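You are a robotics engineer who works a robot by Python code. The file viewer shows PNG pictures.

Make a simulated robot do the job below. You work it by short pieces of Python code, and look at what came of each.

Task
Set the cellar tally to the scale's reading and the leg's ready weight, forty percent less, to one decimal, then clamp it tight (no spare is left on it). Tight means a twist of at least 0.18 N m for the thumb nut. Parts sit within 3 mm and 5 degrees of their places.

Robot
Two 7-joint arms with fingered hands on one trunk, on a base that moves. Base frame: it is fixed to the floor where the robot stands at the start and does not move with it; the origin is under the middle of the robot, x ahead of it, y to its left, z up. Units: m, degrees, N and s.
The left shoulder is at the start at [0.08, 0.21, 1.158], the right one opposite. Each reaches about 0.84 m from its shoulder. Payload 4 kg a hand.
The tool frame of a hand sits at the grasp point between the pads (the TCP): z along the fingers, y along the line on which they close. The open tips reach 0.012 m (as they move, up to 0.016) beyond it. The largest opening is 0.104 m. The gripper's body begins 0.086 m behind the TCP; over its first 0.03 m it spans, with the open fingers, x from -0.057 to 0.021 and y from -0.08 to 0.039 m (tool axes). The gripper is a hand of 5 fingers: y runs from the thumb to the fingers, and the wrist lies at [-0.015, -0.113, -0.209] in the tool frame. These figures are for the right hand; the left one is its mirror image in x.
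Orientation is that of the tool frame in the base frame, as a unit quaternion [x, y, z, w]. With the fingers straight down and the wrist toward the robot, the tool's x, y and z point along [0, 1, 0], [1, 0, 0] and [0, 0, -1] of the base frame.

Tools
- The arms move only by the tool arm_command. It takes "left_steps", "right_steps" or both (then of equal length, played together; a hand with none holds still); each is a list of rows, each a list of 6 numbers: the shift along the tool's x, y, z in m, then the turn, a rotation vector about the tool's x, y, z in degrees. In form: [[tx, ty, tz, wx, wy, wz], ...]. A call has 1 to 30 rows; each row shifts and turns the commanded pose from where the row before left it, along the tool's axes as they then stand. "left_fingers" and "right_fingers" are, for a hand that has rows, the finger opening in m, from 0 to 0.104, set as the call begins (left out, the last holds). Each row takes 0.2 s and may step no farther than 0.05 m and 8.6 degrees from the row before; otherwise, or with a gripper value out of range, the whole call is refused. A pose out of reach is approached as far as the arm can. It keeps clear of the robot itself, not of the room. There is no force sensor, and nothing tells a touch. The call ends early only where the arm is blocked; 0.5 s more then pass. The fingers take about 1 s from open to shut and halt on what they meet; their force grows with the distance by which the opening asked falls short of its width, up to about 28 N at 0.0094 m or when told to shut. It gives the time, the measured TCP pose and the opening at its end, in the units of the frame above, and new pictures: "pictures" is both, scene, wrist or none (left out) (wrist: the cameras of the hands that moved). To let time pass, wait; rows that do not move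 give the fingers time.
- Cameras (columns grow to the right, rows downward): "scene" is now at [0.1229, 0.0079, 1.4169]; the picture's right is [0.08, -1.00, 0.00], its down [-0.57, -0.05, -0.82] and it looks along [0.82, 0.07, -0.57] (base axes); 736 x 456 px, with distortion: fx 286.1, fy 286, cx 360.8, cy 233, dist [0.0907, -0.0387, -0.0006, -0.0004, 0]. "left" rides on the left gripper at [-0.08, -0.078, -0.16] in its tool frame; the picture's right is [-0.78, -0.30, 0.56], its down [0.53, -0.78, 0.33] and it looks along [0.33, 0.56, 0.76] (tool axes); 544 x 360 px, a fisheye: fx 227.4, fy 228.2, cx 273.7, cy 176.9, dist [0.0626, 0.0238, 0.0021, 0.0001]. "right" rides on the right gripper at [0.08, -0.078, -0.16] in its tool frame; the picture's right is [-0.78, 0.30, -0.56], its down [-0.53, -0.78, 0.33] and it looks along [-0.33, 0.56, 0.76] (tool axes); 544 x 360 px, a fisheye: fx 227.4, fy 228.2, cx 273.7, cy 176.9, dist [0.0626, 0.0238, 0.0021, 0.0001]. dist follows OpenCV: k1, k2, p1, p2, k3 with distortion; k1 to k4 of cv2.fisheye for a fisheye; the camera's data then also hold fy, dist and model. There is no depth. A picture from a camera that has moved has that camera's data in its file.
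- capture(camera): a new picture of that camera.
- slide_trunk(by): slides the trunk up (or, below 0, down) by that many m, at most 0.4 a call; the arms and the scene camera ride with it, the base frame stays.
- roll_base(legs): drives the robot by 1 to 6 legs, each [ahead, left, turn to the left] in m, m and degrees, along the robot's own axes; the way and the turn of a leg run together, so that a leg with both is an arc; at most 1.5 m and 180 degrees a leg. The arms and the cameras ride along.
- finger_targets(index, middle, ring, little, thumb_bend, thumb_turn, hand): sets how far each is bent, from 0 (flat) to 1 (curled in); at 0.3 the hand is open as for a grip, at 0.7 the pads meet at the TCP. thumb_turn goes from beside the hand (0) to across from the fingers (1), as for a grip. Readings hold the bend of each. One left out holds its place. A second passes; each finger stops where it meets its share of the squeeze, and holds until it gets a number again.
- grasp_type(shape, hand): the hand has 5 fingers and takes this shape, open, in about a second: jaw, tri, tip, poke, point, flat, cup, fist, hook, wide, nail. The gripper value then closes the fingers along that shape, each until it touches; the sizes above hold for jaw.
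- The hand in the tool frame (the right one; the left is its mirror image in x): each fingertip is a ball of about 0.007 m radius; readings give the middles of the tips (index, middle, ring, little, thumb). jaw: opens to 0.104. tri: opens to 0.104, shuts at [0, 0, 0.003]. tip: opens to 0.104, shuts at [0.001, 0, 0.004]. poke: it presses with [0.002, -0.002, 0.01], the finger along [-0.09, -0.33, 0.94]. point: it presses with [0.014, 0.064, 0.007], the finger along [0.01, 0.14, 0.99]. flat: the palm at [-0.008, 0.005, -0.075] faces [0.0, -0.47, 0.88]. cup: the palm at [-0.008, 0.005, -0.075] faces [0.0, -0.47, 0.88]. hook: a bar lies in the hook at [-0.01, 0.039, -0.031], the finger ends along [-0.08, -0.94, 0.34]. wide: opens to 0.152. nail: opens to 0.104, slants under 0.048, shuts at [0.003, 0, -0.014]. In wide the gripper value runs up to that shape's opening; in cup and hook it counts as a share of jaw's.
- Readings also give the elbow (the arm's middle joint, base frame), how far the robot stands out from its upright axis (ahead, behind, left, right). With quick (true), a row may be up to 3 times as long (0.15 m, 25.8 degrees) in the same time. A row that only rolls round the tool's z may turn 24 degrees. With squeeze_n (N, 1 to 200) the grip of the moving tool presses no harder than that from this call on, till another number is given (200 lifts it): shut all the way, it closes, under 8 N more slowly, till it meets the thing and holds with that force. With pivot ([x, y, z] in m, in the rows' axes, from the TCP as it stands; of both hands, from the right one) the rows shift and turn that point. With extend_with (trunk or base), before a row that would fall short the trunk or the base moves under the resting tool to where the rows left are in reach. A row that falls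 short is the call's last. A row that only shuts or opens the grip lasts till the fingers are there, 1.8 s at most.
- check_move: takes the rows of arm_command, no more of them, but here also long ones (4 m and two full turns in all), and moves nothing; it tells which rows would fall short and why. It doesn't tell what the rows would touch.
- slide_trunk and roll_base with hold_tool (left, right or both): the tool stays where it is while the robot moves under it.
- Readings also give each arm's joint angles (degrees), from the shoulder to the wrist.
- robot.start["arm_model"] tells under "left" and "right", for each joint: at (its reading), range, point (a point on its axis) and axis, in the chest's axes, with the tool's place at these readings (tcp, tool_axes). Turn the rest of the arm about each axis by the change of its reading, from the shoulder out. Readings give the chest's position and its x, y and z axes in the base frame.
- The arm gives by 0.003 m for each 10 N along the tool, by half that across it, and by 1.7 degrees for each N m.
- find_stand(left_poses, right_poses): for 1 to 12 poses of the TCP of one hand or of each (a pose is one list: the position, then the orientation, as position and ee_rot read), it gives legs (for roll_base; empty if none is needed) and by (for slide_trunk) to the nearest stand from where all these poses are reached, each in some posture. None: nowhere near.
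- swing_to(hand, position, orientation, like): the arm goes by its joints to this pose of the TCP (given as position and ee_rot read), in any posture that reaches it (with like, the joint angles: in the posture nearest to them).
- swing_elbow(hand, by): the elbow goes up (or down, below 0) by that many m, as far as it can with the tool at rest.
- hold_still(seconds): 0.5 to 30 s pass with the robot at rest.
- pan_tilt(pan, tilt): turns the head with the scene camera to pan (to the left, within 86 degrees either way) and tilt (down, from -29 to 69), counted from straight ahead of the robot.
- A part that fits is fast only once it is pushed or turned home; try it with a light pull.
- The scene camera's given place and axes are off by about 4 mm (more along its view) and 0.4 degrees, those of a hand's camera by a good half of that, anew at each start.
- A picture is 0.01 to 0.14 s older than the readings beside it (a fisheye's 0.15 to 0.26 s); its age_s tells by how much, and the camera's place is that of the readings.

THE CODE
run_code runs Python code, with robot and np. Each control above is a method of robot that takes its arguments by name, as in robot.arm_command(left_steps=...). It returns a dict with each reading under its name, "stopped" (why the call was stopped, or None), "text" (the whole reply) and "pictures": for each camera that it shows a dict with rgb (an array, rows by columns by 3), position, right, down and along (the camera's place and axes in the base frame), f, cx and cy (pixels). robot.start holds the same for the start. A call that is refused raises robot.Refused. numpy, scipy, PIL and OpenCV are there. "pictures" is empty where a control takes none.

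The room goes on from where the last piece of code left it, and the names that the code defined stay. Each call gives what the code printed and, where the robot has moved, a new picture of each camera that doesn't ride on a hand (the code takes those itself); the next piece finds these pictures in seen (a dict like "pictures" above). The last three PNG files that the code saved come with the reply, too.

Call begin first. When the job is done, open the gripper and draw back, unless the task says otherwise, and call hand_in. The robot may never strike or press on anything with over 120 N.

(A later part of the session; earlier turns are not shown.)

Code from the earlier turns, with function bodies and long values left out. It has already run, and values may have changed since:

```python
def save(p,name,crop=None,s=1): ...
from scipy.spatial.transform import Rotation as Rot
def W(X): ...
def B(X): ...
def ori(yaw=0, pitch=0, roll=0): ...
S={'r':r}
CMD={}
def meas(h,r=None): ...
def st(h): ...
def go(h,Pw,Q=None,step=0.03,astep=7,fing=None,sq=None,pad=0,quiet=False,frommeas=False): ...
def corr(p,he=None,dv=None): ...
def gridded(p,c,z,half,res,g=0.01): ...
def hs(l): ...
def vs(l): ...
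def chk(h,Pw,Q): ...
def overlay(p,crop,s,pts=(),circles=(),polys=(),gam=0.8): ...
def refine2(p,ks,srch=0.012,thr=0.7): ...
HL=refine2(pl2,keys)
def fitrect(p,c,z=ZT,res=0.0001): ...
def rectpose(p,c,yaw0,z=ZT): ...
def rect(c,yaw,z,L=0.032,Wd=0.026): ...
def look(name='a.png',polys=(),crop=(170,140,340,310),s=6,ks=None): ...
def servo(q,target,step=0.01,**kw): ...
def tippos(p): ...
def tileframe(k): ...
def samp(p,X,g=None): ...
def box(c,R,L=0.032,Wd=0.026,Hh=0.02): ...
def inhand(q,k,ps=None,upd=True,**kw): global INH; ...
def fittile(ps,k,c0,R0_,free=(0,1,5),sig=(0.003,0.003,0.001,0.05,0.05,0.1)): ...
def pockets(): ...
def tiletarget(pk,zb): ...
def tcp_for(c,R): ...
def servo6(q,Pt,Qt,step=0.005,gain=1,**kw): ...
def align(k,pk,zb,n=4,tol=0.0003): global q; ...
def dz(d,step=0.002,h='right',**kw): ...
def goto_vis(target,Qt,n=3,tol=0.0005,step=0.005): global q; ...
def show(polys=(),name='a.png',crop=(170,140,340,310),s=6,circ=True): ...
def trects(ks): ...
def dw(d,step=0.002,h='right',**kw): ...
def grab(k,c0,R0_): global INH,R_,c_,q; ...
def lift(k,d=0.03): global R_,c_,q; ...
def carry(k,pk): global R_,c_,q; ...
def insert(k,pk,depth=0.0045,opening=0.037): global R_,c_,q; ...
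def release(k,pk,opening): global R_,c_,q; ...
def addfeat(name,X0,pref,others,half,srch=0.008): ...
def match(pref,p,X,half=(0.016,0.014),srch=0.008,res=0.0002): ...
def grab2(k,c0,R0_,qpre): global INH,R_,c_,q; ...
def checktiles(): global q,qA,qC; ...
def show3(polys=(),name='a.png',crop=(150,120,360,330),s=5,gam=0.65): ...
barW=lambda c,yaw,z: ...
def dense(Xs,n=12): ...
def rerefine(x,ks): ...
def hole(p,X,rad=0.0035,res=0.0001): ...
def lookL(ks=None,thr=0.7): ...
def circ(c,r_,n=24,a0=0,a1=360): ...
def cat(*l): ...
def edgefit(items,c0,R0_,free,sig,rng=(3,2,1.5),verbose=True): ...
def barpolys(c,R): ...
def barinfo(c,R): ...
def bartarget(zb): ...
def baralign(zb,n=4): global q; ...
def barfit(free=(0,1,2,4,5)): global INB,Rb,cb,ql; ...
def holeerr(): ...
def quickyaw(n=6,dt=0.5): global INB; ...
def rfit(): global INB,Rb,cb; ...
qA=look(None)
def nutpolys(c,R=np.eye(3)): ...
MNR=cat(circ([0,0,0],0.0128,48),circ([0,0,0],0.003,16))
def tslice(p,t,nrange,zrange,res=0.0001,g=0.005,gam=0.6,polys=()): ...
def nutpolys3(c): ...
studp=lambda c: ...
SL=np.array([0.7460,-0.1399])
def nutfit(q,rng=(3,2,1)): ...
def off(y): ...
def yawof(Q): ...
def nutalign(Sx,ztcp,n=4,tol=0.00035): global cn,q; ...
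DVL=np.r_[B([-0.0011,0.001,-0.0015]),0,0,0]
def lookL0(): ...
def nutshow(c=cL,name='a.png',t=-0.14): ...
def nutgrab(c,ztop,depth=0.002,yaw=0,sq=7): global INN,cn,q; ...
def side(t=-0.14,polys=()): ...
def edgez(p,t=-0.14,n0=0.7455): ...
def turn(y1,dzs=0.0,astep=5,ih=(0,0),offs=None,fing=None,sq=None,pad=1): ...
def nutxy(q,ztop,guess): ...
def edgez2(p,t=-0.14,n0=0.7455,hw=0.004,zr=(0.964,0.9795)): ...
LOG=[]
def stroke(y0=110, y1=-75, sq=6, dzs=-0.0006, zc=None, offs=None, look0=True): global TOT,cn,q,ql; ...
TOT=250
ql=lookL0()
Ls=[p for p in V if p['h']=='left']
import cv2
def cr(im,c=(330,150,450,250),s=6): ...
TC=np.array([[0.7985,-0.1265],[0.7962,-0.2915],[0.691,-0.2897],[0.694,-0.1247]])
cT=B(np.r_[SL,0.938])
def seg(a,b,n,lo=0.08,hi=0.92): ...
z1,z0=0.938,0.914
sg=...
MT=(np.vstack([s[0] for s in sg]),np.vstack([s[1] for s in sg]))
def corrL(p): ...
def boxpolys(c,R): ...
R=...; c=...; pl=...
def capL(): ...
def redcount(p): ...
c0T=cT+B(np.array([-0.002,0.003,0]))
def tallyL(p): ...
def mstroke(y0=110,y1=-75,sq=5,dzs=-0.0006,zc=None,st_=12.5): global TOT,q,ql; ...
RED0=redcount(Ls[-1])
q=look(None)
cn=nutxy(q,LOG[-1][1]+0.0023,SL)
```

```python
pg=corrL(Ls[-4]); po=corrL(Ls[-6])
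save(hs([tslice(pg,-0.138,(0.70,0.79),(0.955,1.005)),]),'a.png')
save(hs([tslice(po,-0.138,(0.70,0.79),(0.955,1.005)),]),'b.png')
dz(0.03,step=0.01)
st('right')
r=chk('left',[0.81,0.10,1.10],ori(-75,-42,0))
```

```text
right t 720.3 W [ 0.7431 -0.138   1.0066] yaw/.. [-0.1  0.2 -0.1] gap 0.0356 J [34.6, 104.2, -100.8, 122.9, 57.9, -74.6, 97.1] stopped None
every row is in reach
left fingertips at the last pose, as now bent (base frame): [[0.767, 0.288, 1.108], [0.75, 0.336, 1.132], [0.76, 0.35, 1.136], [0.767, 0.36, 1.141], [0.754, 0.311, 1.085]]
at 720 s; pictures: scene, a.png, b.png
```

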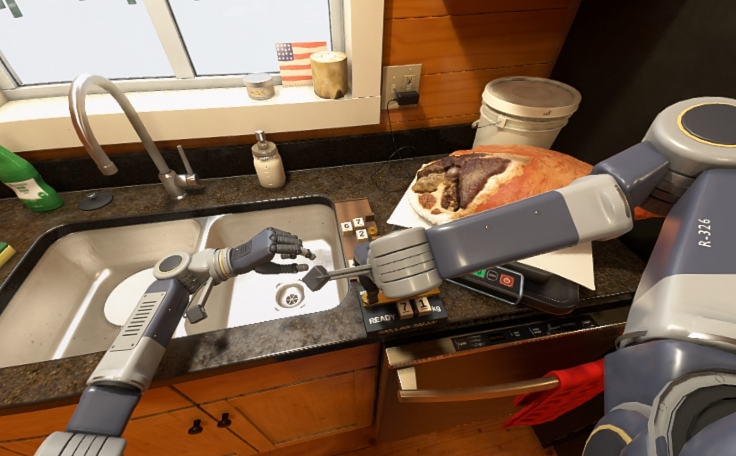

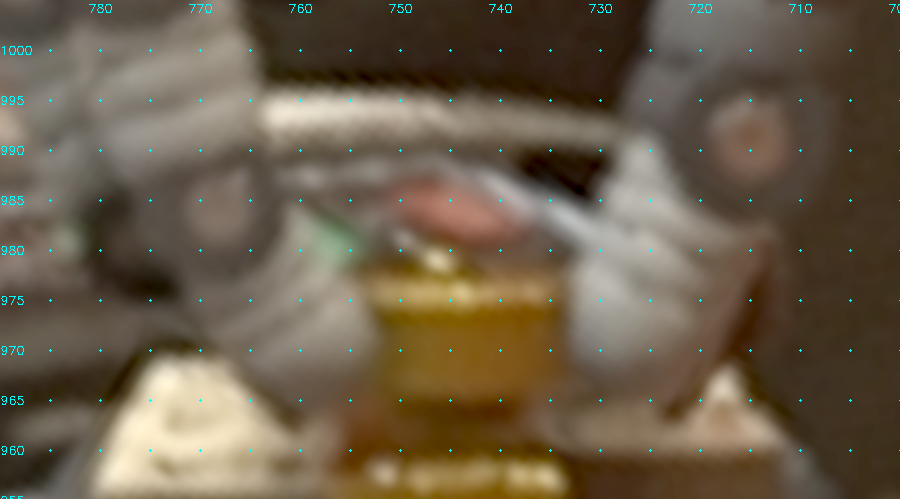

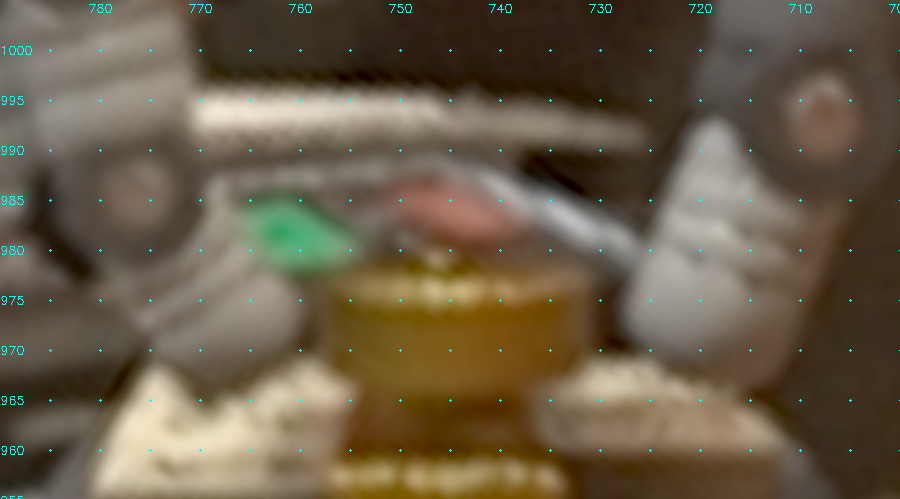

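```python
go('left',[0.81,0.10,1.10],ori(-75,-42,0),step=0.02,astep=5)
go('right',[0.75,-0.15,1.04],ori(0),step=0.02,fing=0.030,quiet=True)
r=chk('right',[0.955,-0.198,1.02],ori(0))
go('right',[0.955,-0.198,1.02],ori(0),step=0.02)
q=look(None)
save(gridded(q,np.array([0.98,-0.2,0.94]),0.937,(0.085,0.09),0.0002),'a.png')
save(cv2.resize(q['rgb'],None,fx=2,fy=2,interpolation=cv2.INTER_CUBIC),'b.png')
```

```text
left t 723.0 W [0.8123 0.1004 1.1   ] yaw/.. [-79.  -10.2 -41.2] gap 0.0207 J [58.3, 52.0, -54.0, 88.6, 115.8, -76.2, -59.3] stopped None
every row is in reach
right fingertips at the last pose, as now bent (base frame): [[0.993, 0.064, 1.019], [0.997, 0.047, 1.02], [0.973, 0.024, 1.078], [0.974, 0.012, 1.085], [0.952, 0.044, 1.02]]
right t 726.7 W [ 0.9544 -0.1969  1.0237] yaw/.. [-0.1  0.3 -0.2] gap 0.0312 J [32.6, 96.0, -95.1, 78.1, 68.0, -61.7, 53.3] stopped None
refine ['drain', '2', '0', '4', '6', '7'] dv [-0.02 -1.47  0.4 ] [ 0.06 -0.02 -0.03] rms 0.09
vis TCP [ 0.9542 -0.1981  1.0231] [-0.09  0.24 -0.18] cmd [ 0.955 -0.198  1.02 ] gap 0.0312 tips [0.0082 0.0219 0.0042] [ 0.0002 -0.0226  0.0031]
at 727 s; pictures: scene, a.png, b.png
```

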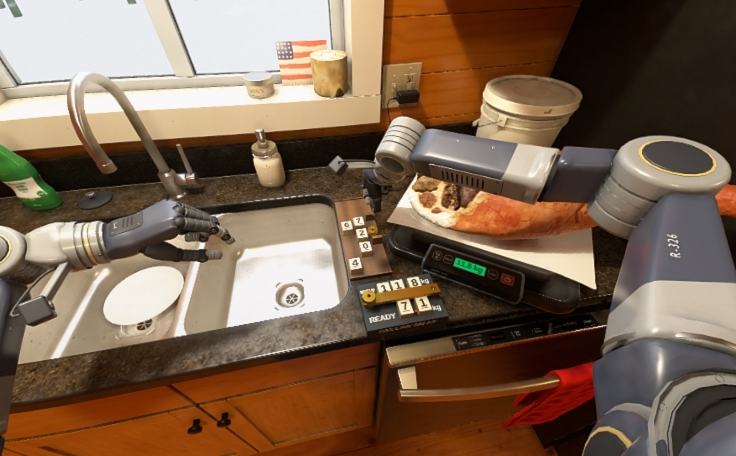

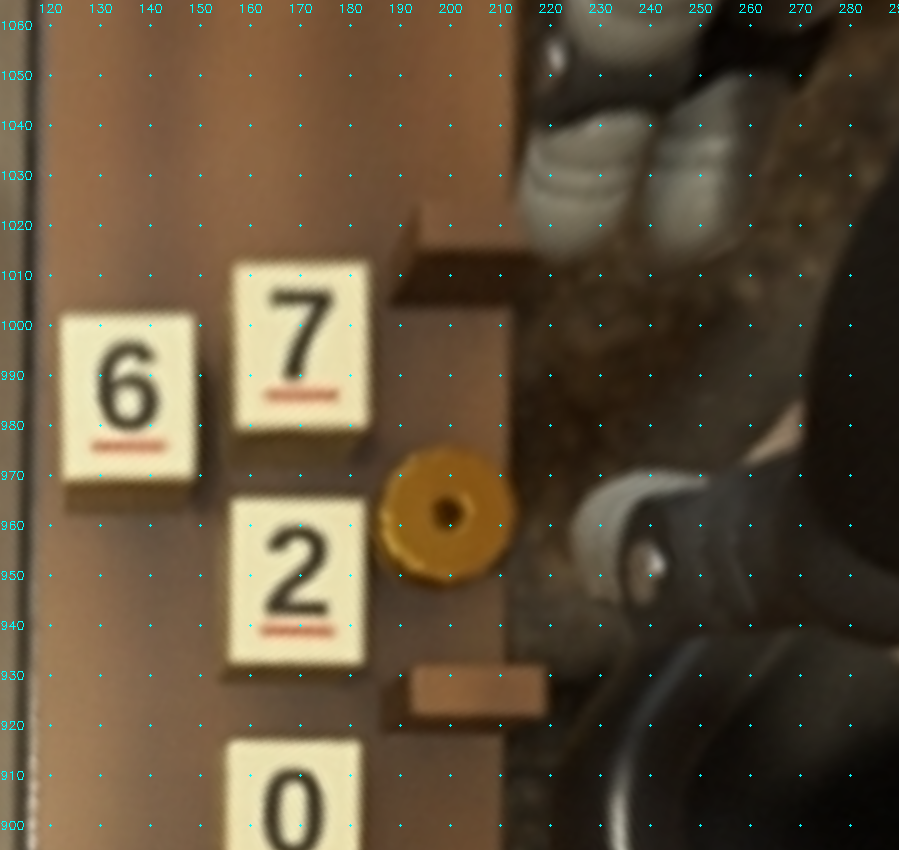

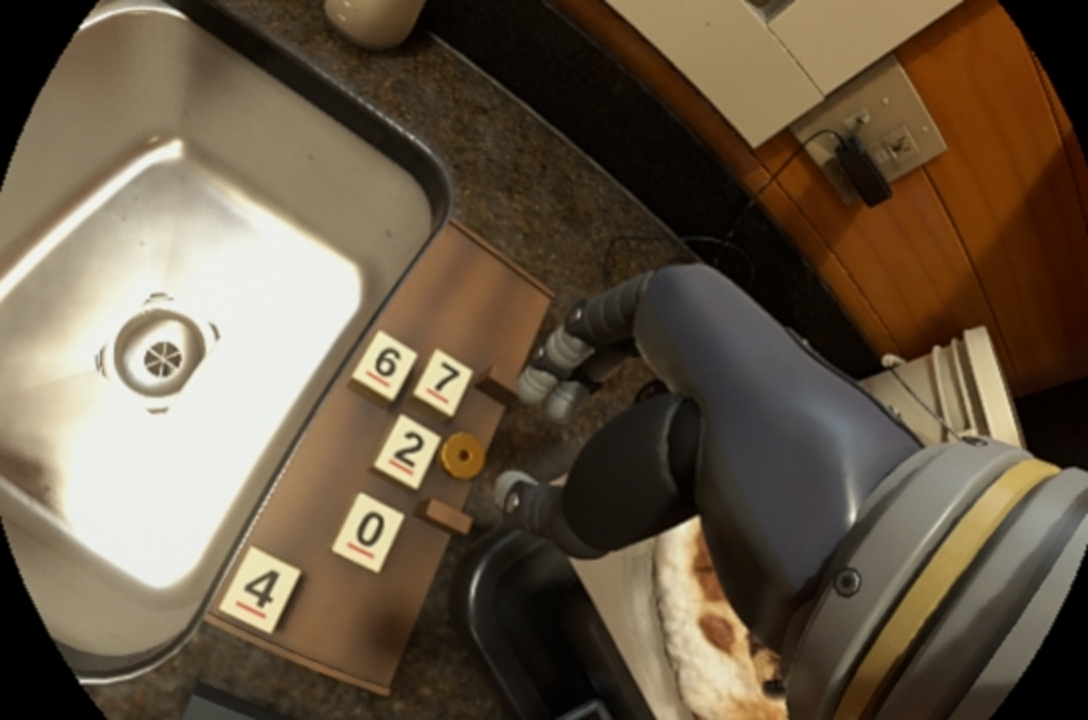

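```python
cn=nutxy(q,0.937,[0.962,-0.199]); print(W(cn))
save(gridded(qA,np.array([0.98,-0.25,0.969]),0.969,(0.10,0.09),0.00025),'a.png')
ql=lookL0()
P,Q=tippos(q)
save(hs([cr(seen['scene']['rgb'],(340,140,440,250),7), cv2.resize(ql['rgb'],None,fx=1.5,fy=1.5)]),'b.png')
save(tslice(ql,-0.235,(0.90,1.05),(0.92,1.12),res=0.00025),'c.png')
```

```text
[ 0.9623 -0.1992  0.937 ]
at 728 s; pictures: scene, a.png, b.png, c.png
```

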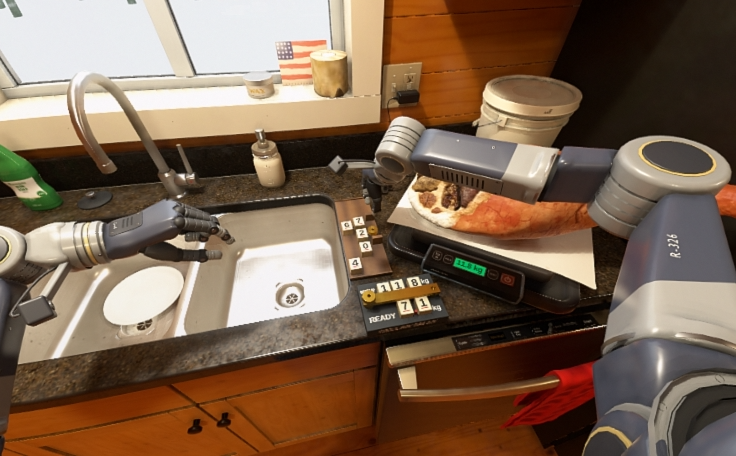

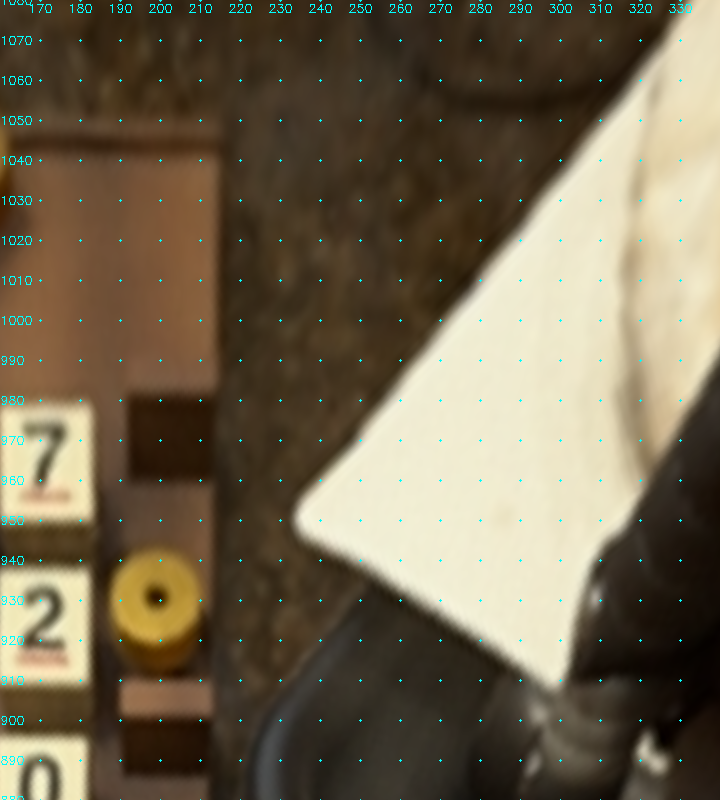

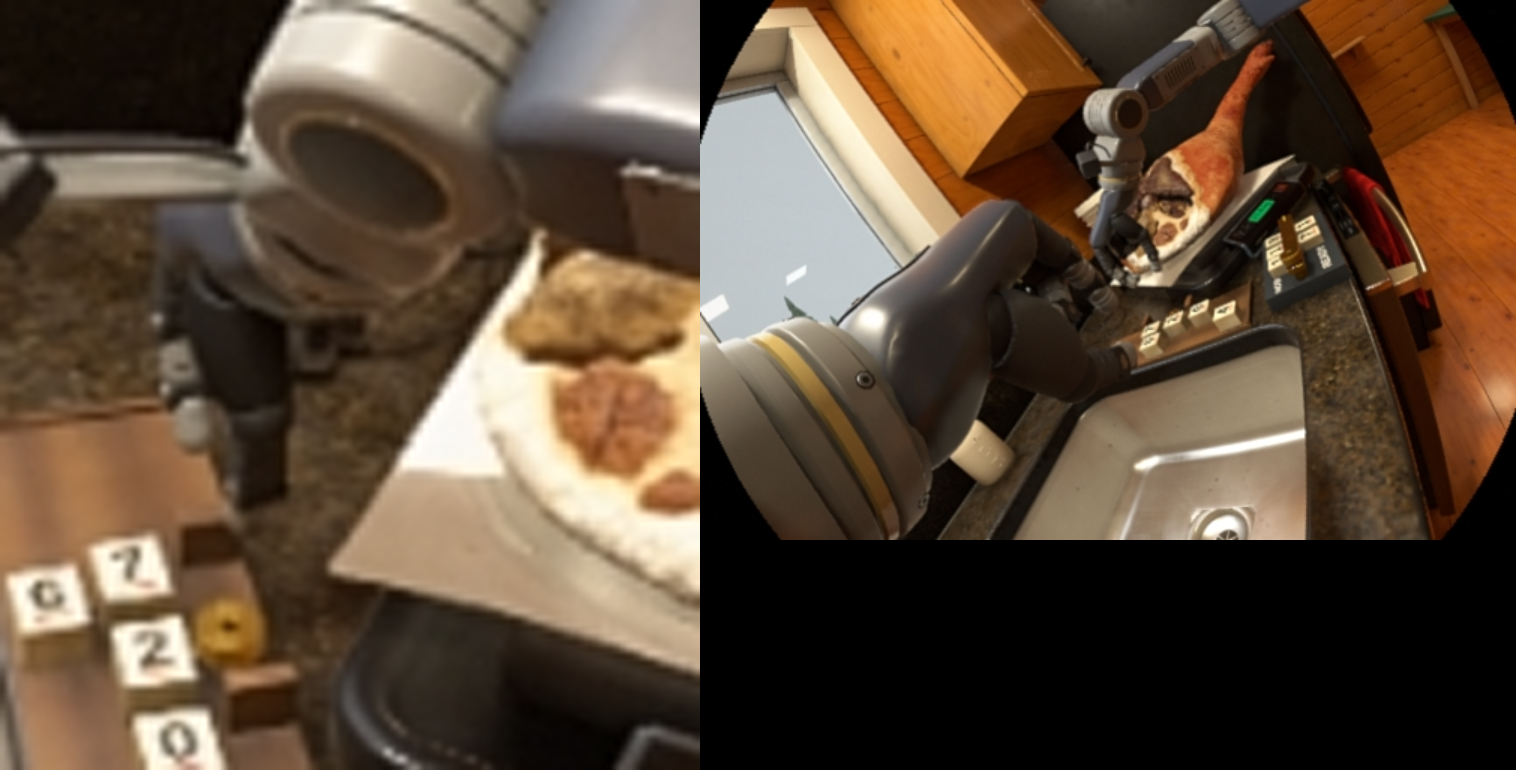

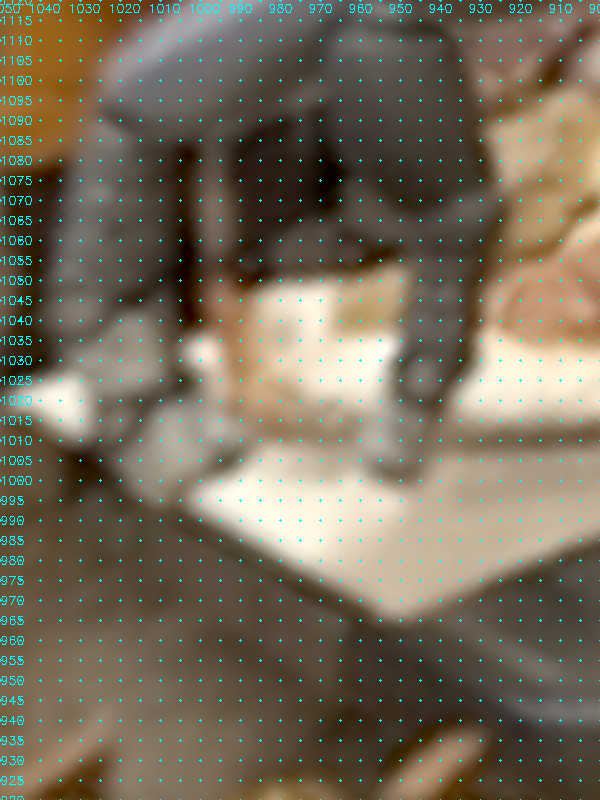

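```python
def thumbW(q):
    P,Q=tippos(q); return W(P+Q@q['tips'][4]),W(P+Q@q['tips'][0]),W(P+Q@q['tips'][1])
RESTS=[np.array([B(np.array([n,t,0.946])) for n,t in [(a,-0.19),(a,-0.217),(a+0.01,-0.217),(a+0.01,-0.19)]]) for a in (0.921,1.010)]
def show2():
    P,Q=tippos(q); print('thumb/index/middle',*thumbW(q))
    save(overlay(q,(195,150,315,270),7,circles=[(P+Q@q['tips'][0],0.0073),(P+Q@q['tips'][1],0.0073),(P+Q@q['tips'][4],0.0078)],polys=nutpolys3(cn)[:1]+RESTS,gam=0.65),'a.png')
go('right',[0.9675,-0.2005,0.975],ori(-3),step=0.012,pad=1,quiet=True)
q=look(None)
goto_vis([0.9672,-0.2008,0.958],ori(-3),n=3)
cn=nutxy(q,0.937,[0.962,-0.199]); print(W(cn)); show2()
```

```text
refine ['drain', '2', '0', '4', '6', '7'] dv [-0.68 -1.24  1.39] [ 0.01 -0.03 -0.02] rms 0.09
vis TCP [ 0.967  -0.2008  0.9776] [-3.33  0.16  0.09] cmd [ 0.9675 -0.2005  0.975 ] gap 0.0312 tips [0.0082 0.0219 0.0042] [ 0.0002 -0.0226  0.0031]
refine ['drain', '2', '0', '4', '6', '7'] dv [-0.   -1.08  0.95] [ 0.01 -0.04 -0.06] rms 0.13
vis TCP [ 0.9674 -0.2005  0.9585] [-2.92 -0.02 -0.  ] cmd [ 0.9677 -0.2005  0.9554] gap 0.0312 tips [0.0082 0.0219 0.0042] [ 0.0002 -0.0226  0.0031]
[ 0.9625 -0.1989  0.937 ]
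thumb/index/middle [ 0.9448 -0.1991  0.9554] [ 0.9897 -0.1934  0.9543] [ 0.9884 -0.2109  0.9552]
at 731 s; pictures: scene, a.png
```

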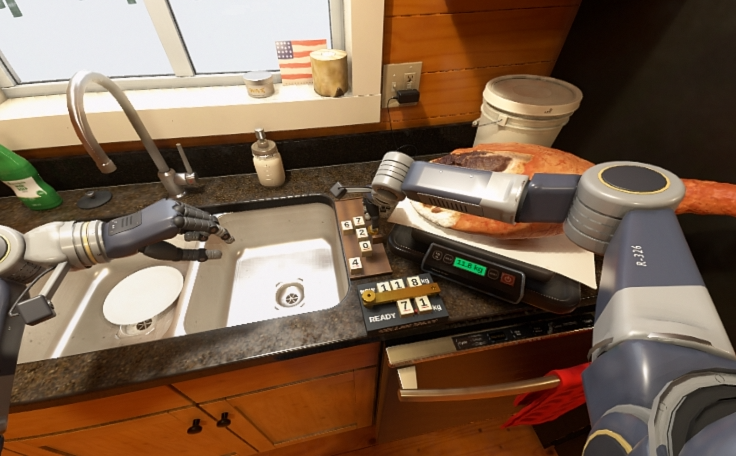

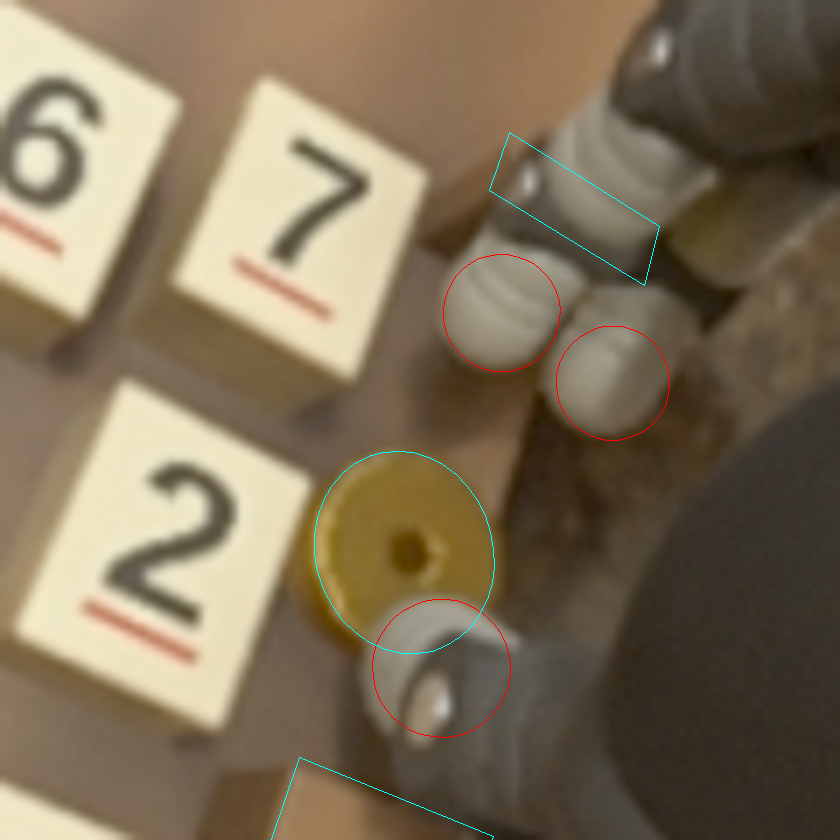

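```python
goto_vis([0.9657,-0.2011,0.9465],ori(-3),n=2,step=0.003)
cn=nutxy(q,0.937,[0.962,-0.199]); print(W(cn),thumbW(q)[0])
dw([0.004,0,-0.002],step=0.001)
q=look(None); cn=nutxy(q,0.937,[0.965,-0.199]); print(W(cn)); show2()
```

```text
refine ['drain', '2', '0', '6', '7'] dv [ 0.45 -0.39  0.78] [ 0.01 -0.01 -0.  ] rms 0.08
vis TCP [ 0.9661 -0.2006  0.946 ] [-2.9  -0.07  0.03] cmd [ 0.9661 -0.2012  0.9434] gap 0.0312 tips [0.0082 0.0219 0.0042] [ 0.0002 -0.0226  0.0031]
[ 0.9627 -0.1998  0.937 ] [ 0.9436 -0.1993  0.9429]
refine ['drain', '2', '0', '6', '7'] dv [-0.06 -0.61  0.72] [ 0.08 -0.01  0.  ] rms 0.1
vis TCP [ 0.9698 -0.2007  0.9445] [-2.98 -0.16 -0.05] cmd [ 0.9701 -0.2012  0.9414] gap 0.0307 tips [0.0082 0.0219 0.0042] [ 0.0002 -0.0226  0.0031]
[ 0.9633 -0.1991  0.937 ]
thumb/index/middle [ 0.9472 -0.1994  0.9413] [ 0.9921 -0.1937  0.9403] [ 0.9906 -0.21    0.9415]
at 735 s; pictures: scene, a.png
```

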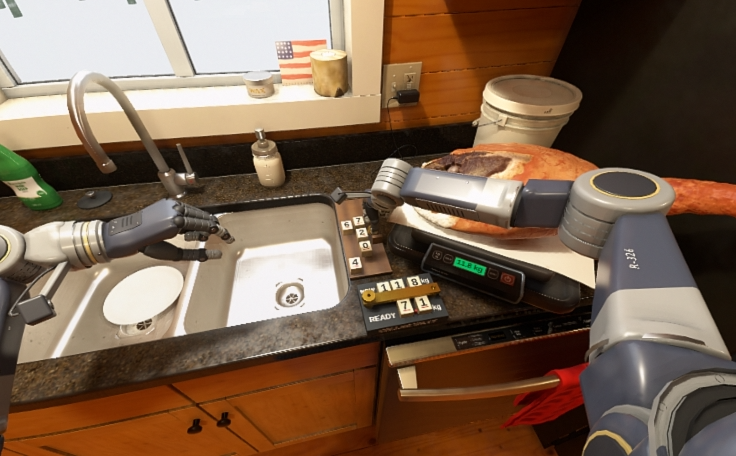

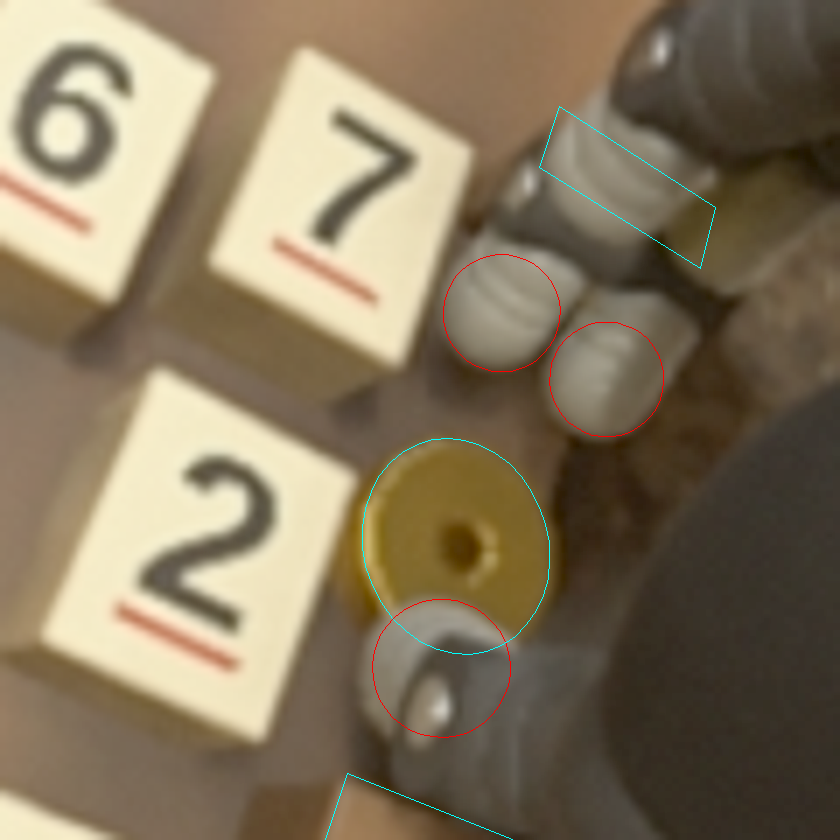

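```python
go('right',None,fing=0.0245,sq=5,pad=2,quiet=True)
q=look(None); cn=nutxy(q,0.937,[0.966,-0.199]); print(W(cn))
dw([0.002,0,0],step=0.001)
q=look(None); cn=nutxy(q,0.937,W(cn)[:2]+[0.0015,0]); print(W(cn)); show2()
```

```text
refine ['drain', '2', '0', '6', '7'] dv [-1.41 -0.89  0.21] [ 0.09 -0.01 -0.01] rms 0.1
vis TCP [ 0.9702 -0.2011  0.9439] [-2.88 -0.13 -0.03] cmd [ 0.9701 -0.2012  0.9414] gap 0.0237 tips [0.0084 0.0188 0.0039] [-0.0006 -0.0206  0.0027]
[ 0.9702 -0.1999  0.937 ]
refine ['drain', '2', '0', '6', '7'] dv [-0.77 -0.96  0.38] [ 0.02 -0.04 -0.01] rms 0.09
vis TCP [ 0.9718 -0.2012  0.944 ] [-2.89 -0.19 -0.  ] cmd [ 0.9721 -0.2012  0.9414] gap 0.0237 tips [0.0084 0.0188 0.0039] [-0.0006 -0.0206  0.0027]
[ 0.971  -0.1993  0.937 ]
thumb/index/middle [ 0.9512 -0.2008  0.9412] [ 0.991  -0.1938  0.9401] [ 0.9907 -0.2117  0.9398]
at 739 s; pictures: scene, a.png
```

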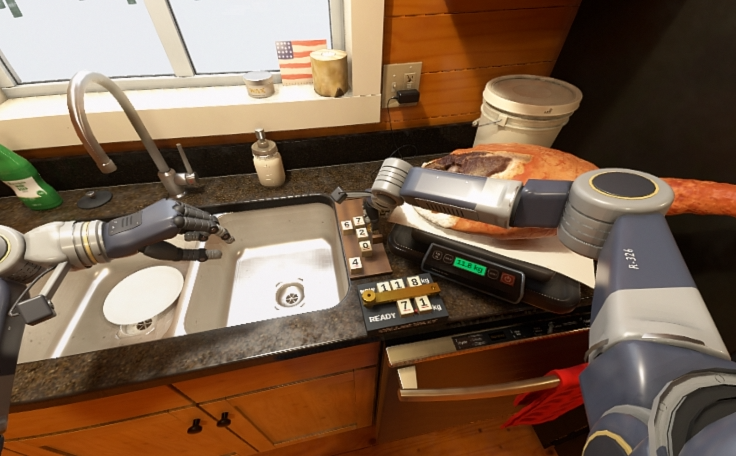

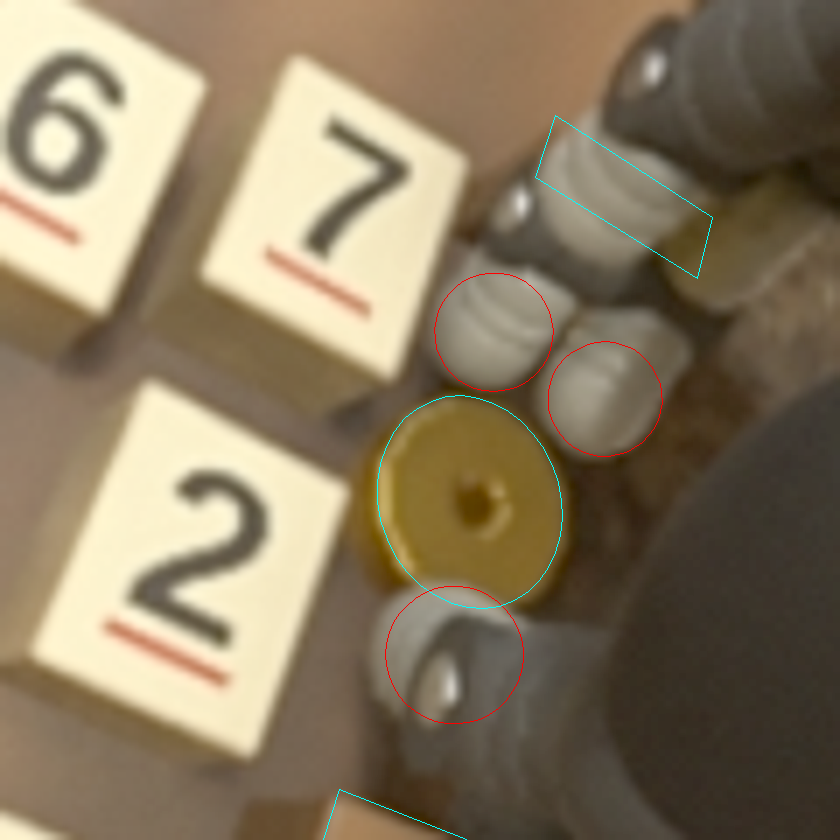

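```python
dw([-0.0013,0.0008,0],step=0.001)
dw([0,0,-0.004],step=0.001)
q=look(None); cn=nutxy(q,0.937,W(cn)[:2]); print(W(cn))
P,Q=tippos(q); dw([0,0,0.9365-P[2]],step=0.001)
q=look(None); cn=nutxy(q,0.937,W(cn)[:2]); print(W(cn)); show2()
```

```text
refine ['drain', '2', '0', '6', '7'] dv [-0.34  0.27  0.21] [ 0.03 -0.07 -0.04] rms 0.13
vis TCP [ 0.9699 -0.2003  0.9402] [-3.02 -0.31 -0.09] cmd [ 0.9708 -0.2004  0.9374] gap 0.0235 tips [0.0084 0.0188 0.0039] [-0.0006 -0.0206  0.0027]
[ 0.9703 -0.1992  0.937 ]
refine ['drain', '2', '0', '6', '7'] dv [-3.45 -0.81  0.38] [ 0.03 -0.29 -0.07] rms 0.29
vis TCP [ 0.9682 -0.1997  0.9372] [-3.   -0.53 -0.15] cmd [ 0.9708 -0.2004  0.9337] gap 0.024 tips [0.0084 0.0188 0.0039] [-0.0006 -0.0206  0.0027]
[ 0.9687 -0.1998  0.937 ]
thumb/index/middle [ 0.9476 -0.1992  0.9343] [ 0.9875 -0.1923  0.9334] [ 0.9866 -0.209   0.9335]
at 744 s; pictures: scene, a.png
```

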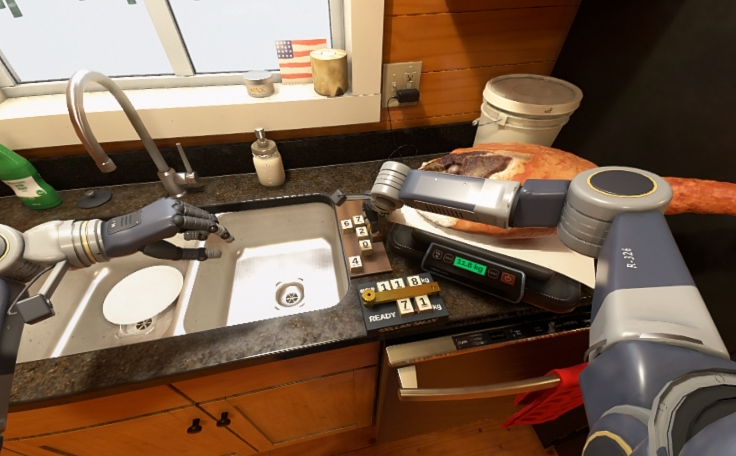

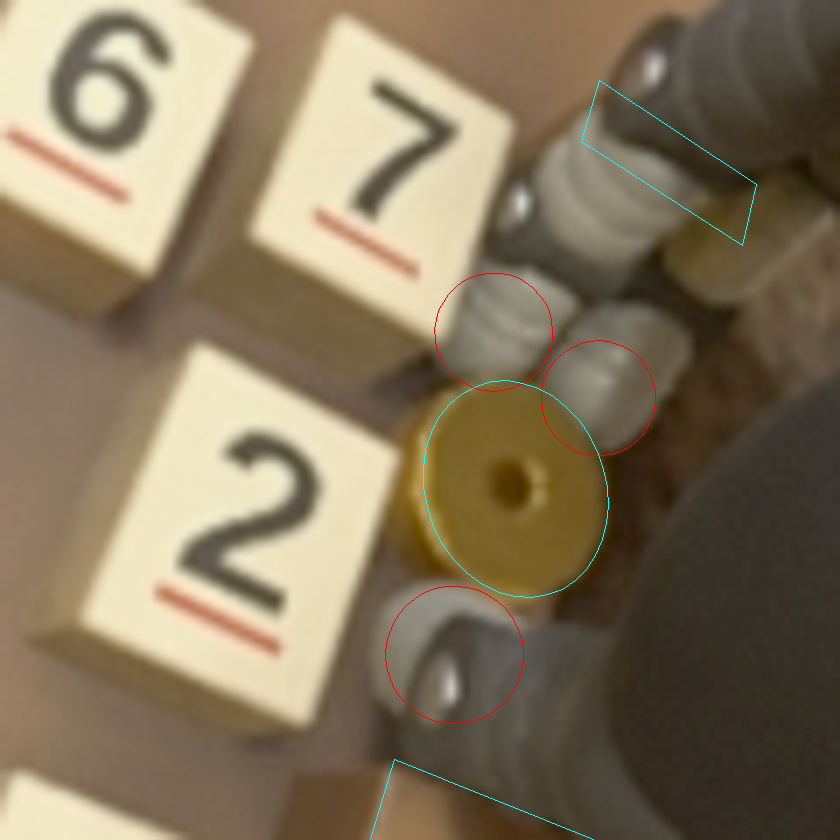

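```python
go('right',None,fing=0.0,sq=7,pad=1,quiet=True); print(S['r']['right_finger_gap'])
dz(0.008,step=0.002); dz(0.022,step=0.006)
q=look(None); P,Q=tippos(q)
cn,_=edgefit([(q,MNR)],P+[0,0,0.0],np.eye(3),(0,1),(.003,)*3+(1,)*3,rng=(3,2,1),verbose=False); print(W(cn),Q.T@(cn-P)); show2()
```

```text
0.0183
refine ['drain', '2', '0', '4', '6', '7'] dv [-3.44 -1.7   0.64] [ 0.01 -0.1  -0.25] rms 0.3
vis TCP [ 0.9677 -0.2005  0.966 ] [-3.08 -0.14 -0.08] cmd [ 0.9708 -0.2004  0.9637] gap 0.0181 tips [0.0096 0.0146 0.0037] [ 0.0001 -0.0178  0.003 ]
[ 0.9673 -0.2006  0.966 ] [-0.0001 -0.0003 -0.    ]
thumb/index/middle [ 0.9499 -0.1994  0.963 ] [ 0.9828 -0.1917  0.9623] [ 0.9849 -0.2105  0.9628]
at 749 s; pictures: scene, a.png
```

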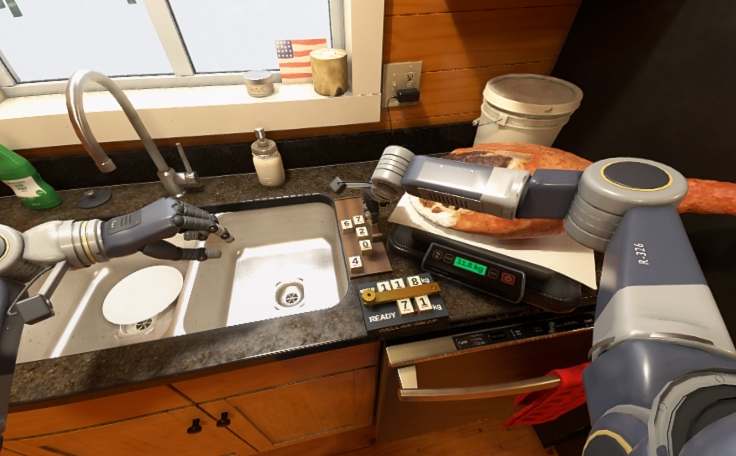

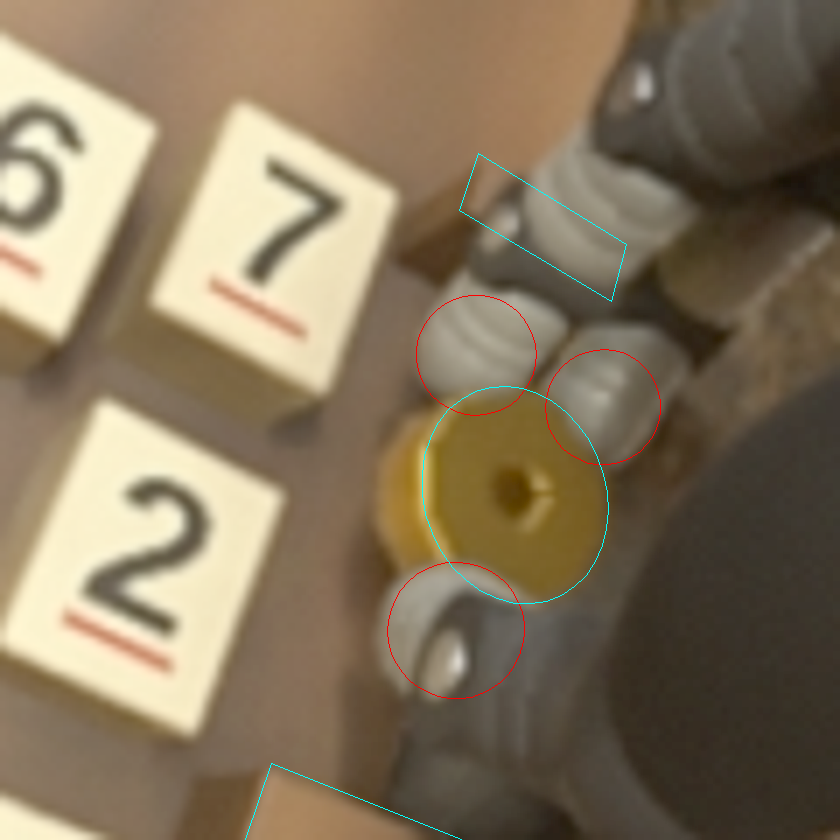

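```python
go('right',[0.965,-0.198,1.005],ori(0),step=0.012,quiet=True)
go('right',[0.7435,-0.238,1.005],ori(0),step=0.025,quiet=True)
go('right',[0.7435,-0.238,0.982],ori(0),step=0.01,pad=1,quiet=True)
q=look(None); P,Q=tippos(q)
cn,_=edgefit([(q,MNR)],P+[0,0,0.0],np.eye(3),(0,1),(.003,)*3+(1,)*3,rng=(3,2,1),verbose=False); print(W(cn),Q.T@(cn-P))
save(hs([overlay(q,(195,150,315,270),5,polys=nutpolys3(cn)[:1],gam=0.65),gridded(q,np.array([0.745,-0.21,0.96]),0.96,(0.06,0.09),0.0002)]),'a.png')
```

```text
refine ['NOW', 'READY', 'kg2', 'drain', '2', '0', '4', '6', '7', 'P1t', 'P2t', 'P4t'] dv [ 1.65  0.58 -0.9 ] [0.05 0.16 0.02] rms 0.6
vis TCP [ 0.745  -0.2365  0.9831] [-0.26  0.34 -0.04] cmd [ 0.7435 -0.238   0.982 ] gap 0.018 tips [0.0096 0.0146 0.0037] [ 0.0001 -0.0178  0.003 ]
[ 0.7446 -0.236   0.9831] [ 0.0005 -0.0004  0.    ]
at 754 s; pictures: scene, a.png
```

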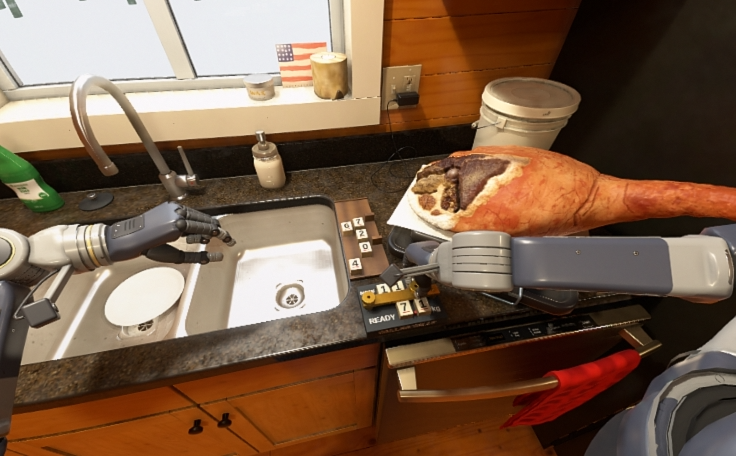

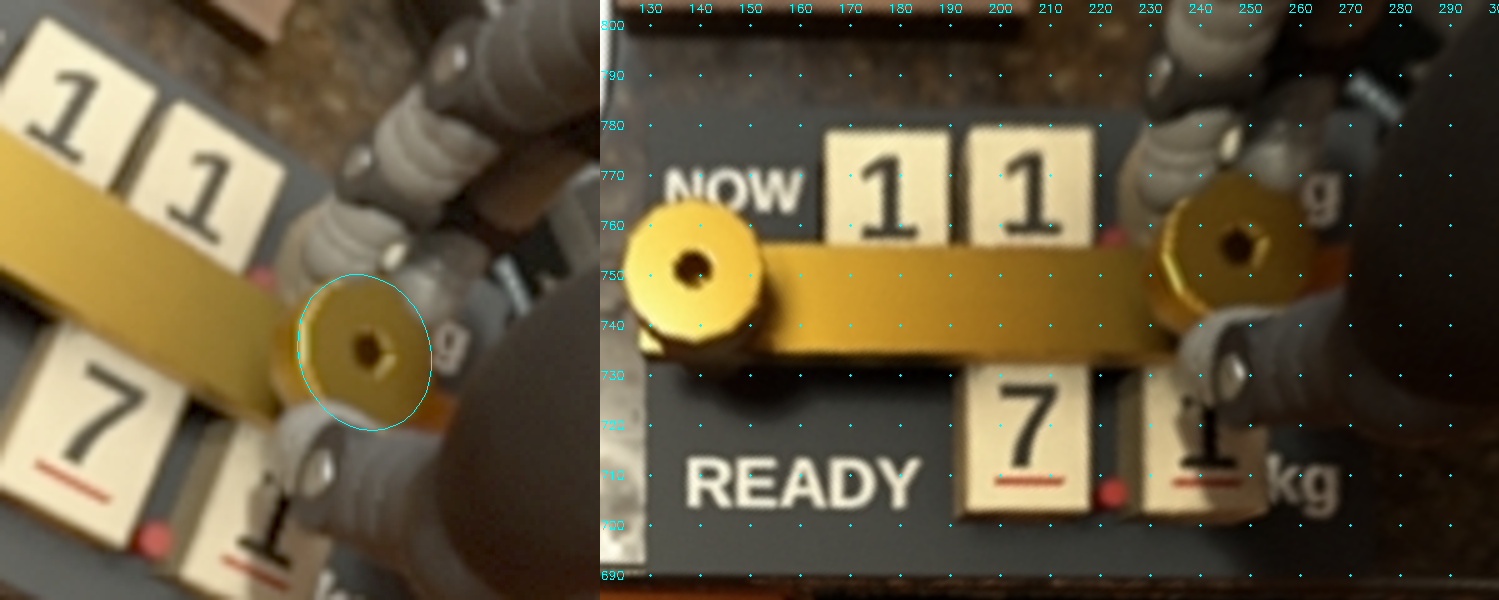

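```python
dw([0.0003,0,-0.006],step=0.003)
q=look(None); P,Q=tippos(q)
dw([0,0,0.9728-P[2]],step=0.0015)
q=look(None)
go('right',None,fing=0.036,pad=2,quiet=True)
q=look(None); cn=nutxy(q,0.973,[0.745,-0.236]); print(W(cn))
im1=overlay(q,(195,150,315,270),5,polys=nutpolys3(cn)[:1],gam=0.65)
dz(0.03,step=0.008)
go('right',[0.7435,-0.29,1.05],ori(0),step=0.02,pad=1,quiet=True)
q=look(None)
save(hs([im1,gridded(q,np.array([0.745,-0.21,0.96]),0.96,(0.06,0.09),0.0002)]),'a.png')
save(cv2.resize(q['rgb'],None,fx=2,fy=2,interpolation=cv2.INTER_CUBIC),'b.png')
```

```text
refine ['NOW', 'READY', 'kg2', 'drain', '2', '0', '4', '6', '7', 'P1t', 'P2t', 'P4t'] dv [ 0.88 -1.5  -0.72] [0.03 0.26 0.04] rms 0.61
vis TCP [ 0.7453 -0.237   0.9775] [-0.28  0.37 -0.02] cmd [ 0.7438 -0.238   0.976 ] gap 0.018 tips [0.0096 0.0146 0.0037] [ 0.0001 -0.0178  0.003 ]
refine ['NOW', 'READY', 'kg2', 'drain', '2', '0', '4', '6', '7', 'P1t', 'P2t', 'P4t'] dv [ 0.49 -1.42 -1.95] [0.02 0.2  0.04] rms 0.61
vis TCP [ 0.7455 -0.237   0.9734] [-0.28  0.36  0.  ] cmd [ 0.7438 -0.238   0.9713] gap 0.0181 tips [0.0096 0.0146 0.0037] [ 0.0001 -0.0178  0.003 ]
refine ['NOW', 'READY', 'kg1', 'drain', '2', '0', '4', '6', '7', 'P1t', 'P2t', 'P4t'] dv [ 0.41 -1.5  -1.4 ] [-0.02  0.26  0.03] rms 0.59
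vis TCP [ 0.7453 -0.237   0.9734] [-0.3   0.45 -0.02] cmd [ 0.7438 -0.238   0.9713] gap 0.0346 tips [0.0096 0.0253 0.0039] [ 0.0003 -0.0259  0.0026]
[ 0.745  -0.2381  0.973 ]
refine ['NOW', 'READY', 'kg1', 'kg2', 'drain', '2', '0', '4', '6', '7', 'P1t', 'P2t', 'P3t', 'P4t', 'P5t'] dv [ 0.68 -0.71 -2.51] [0.   0.22 0.03] rms 0.55
vis TCP [ 0.7442 -0.289   1.0513] [-0.27  0.33 -0.14] cmd [ 0.7435 -0.29    1.05  ] gap 0.0349 tips [0.0096 0.0253 0.0039] [ 0.0003 -0.0259  0.0026]
at 762 s; pictures: scene, a.png, b.png
```

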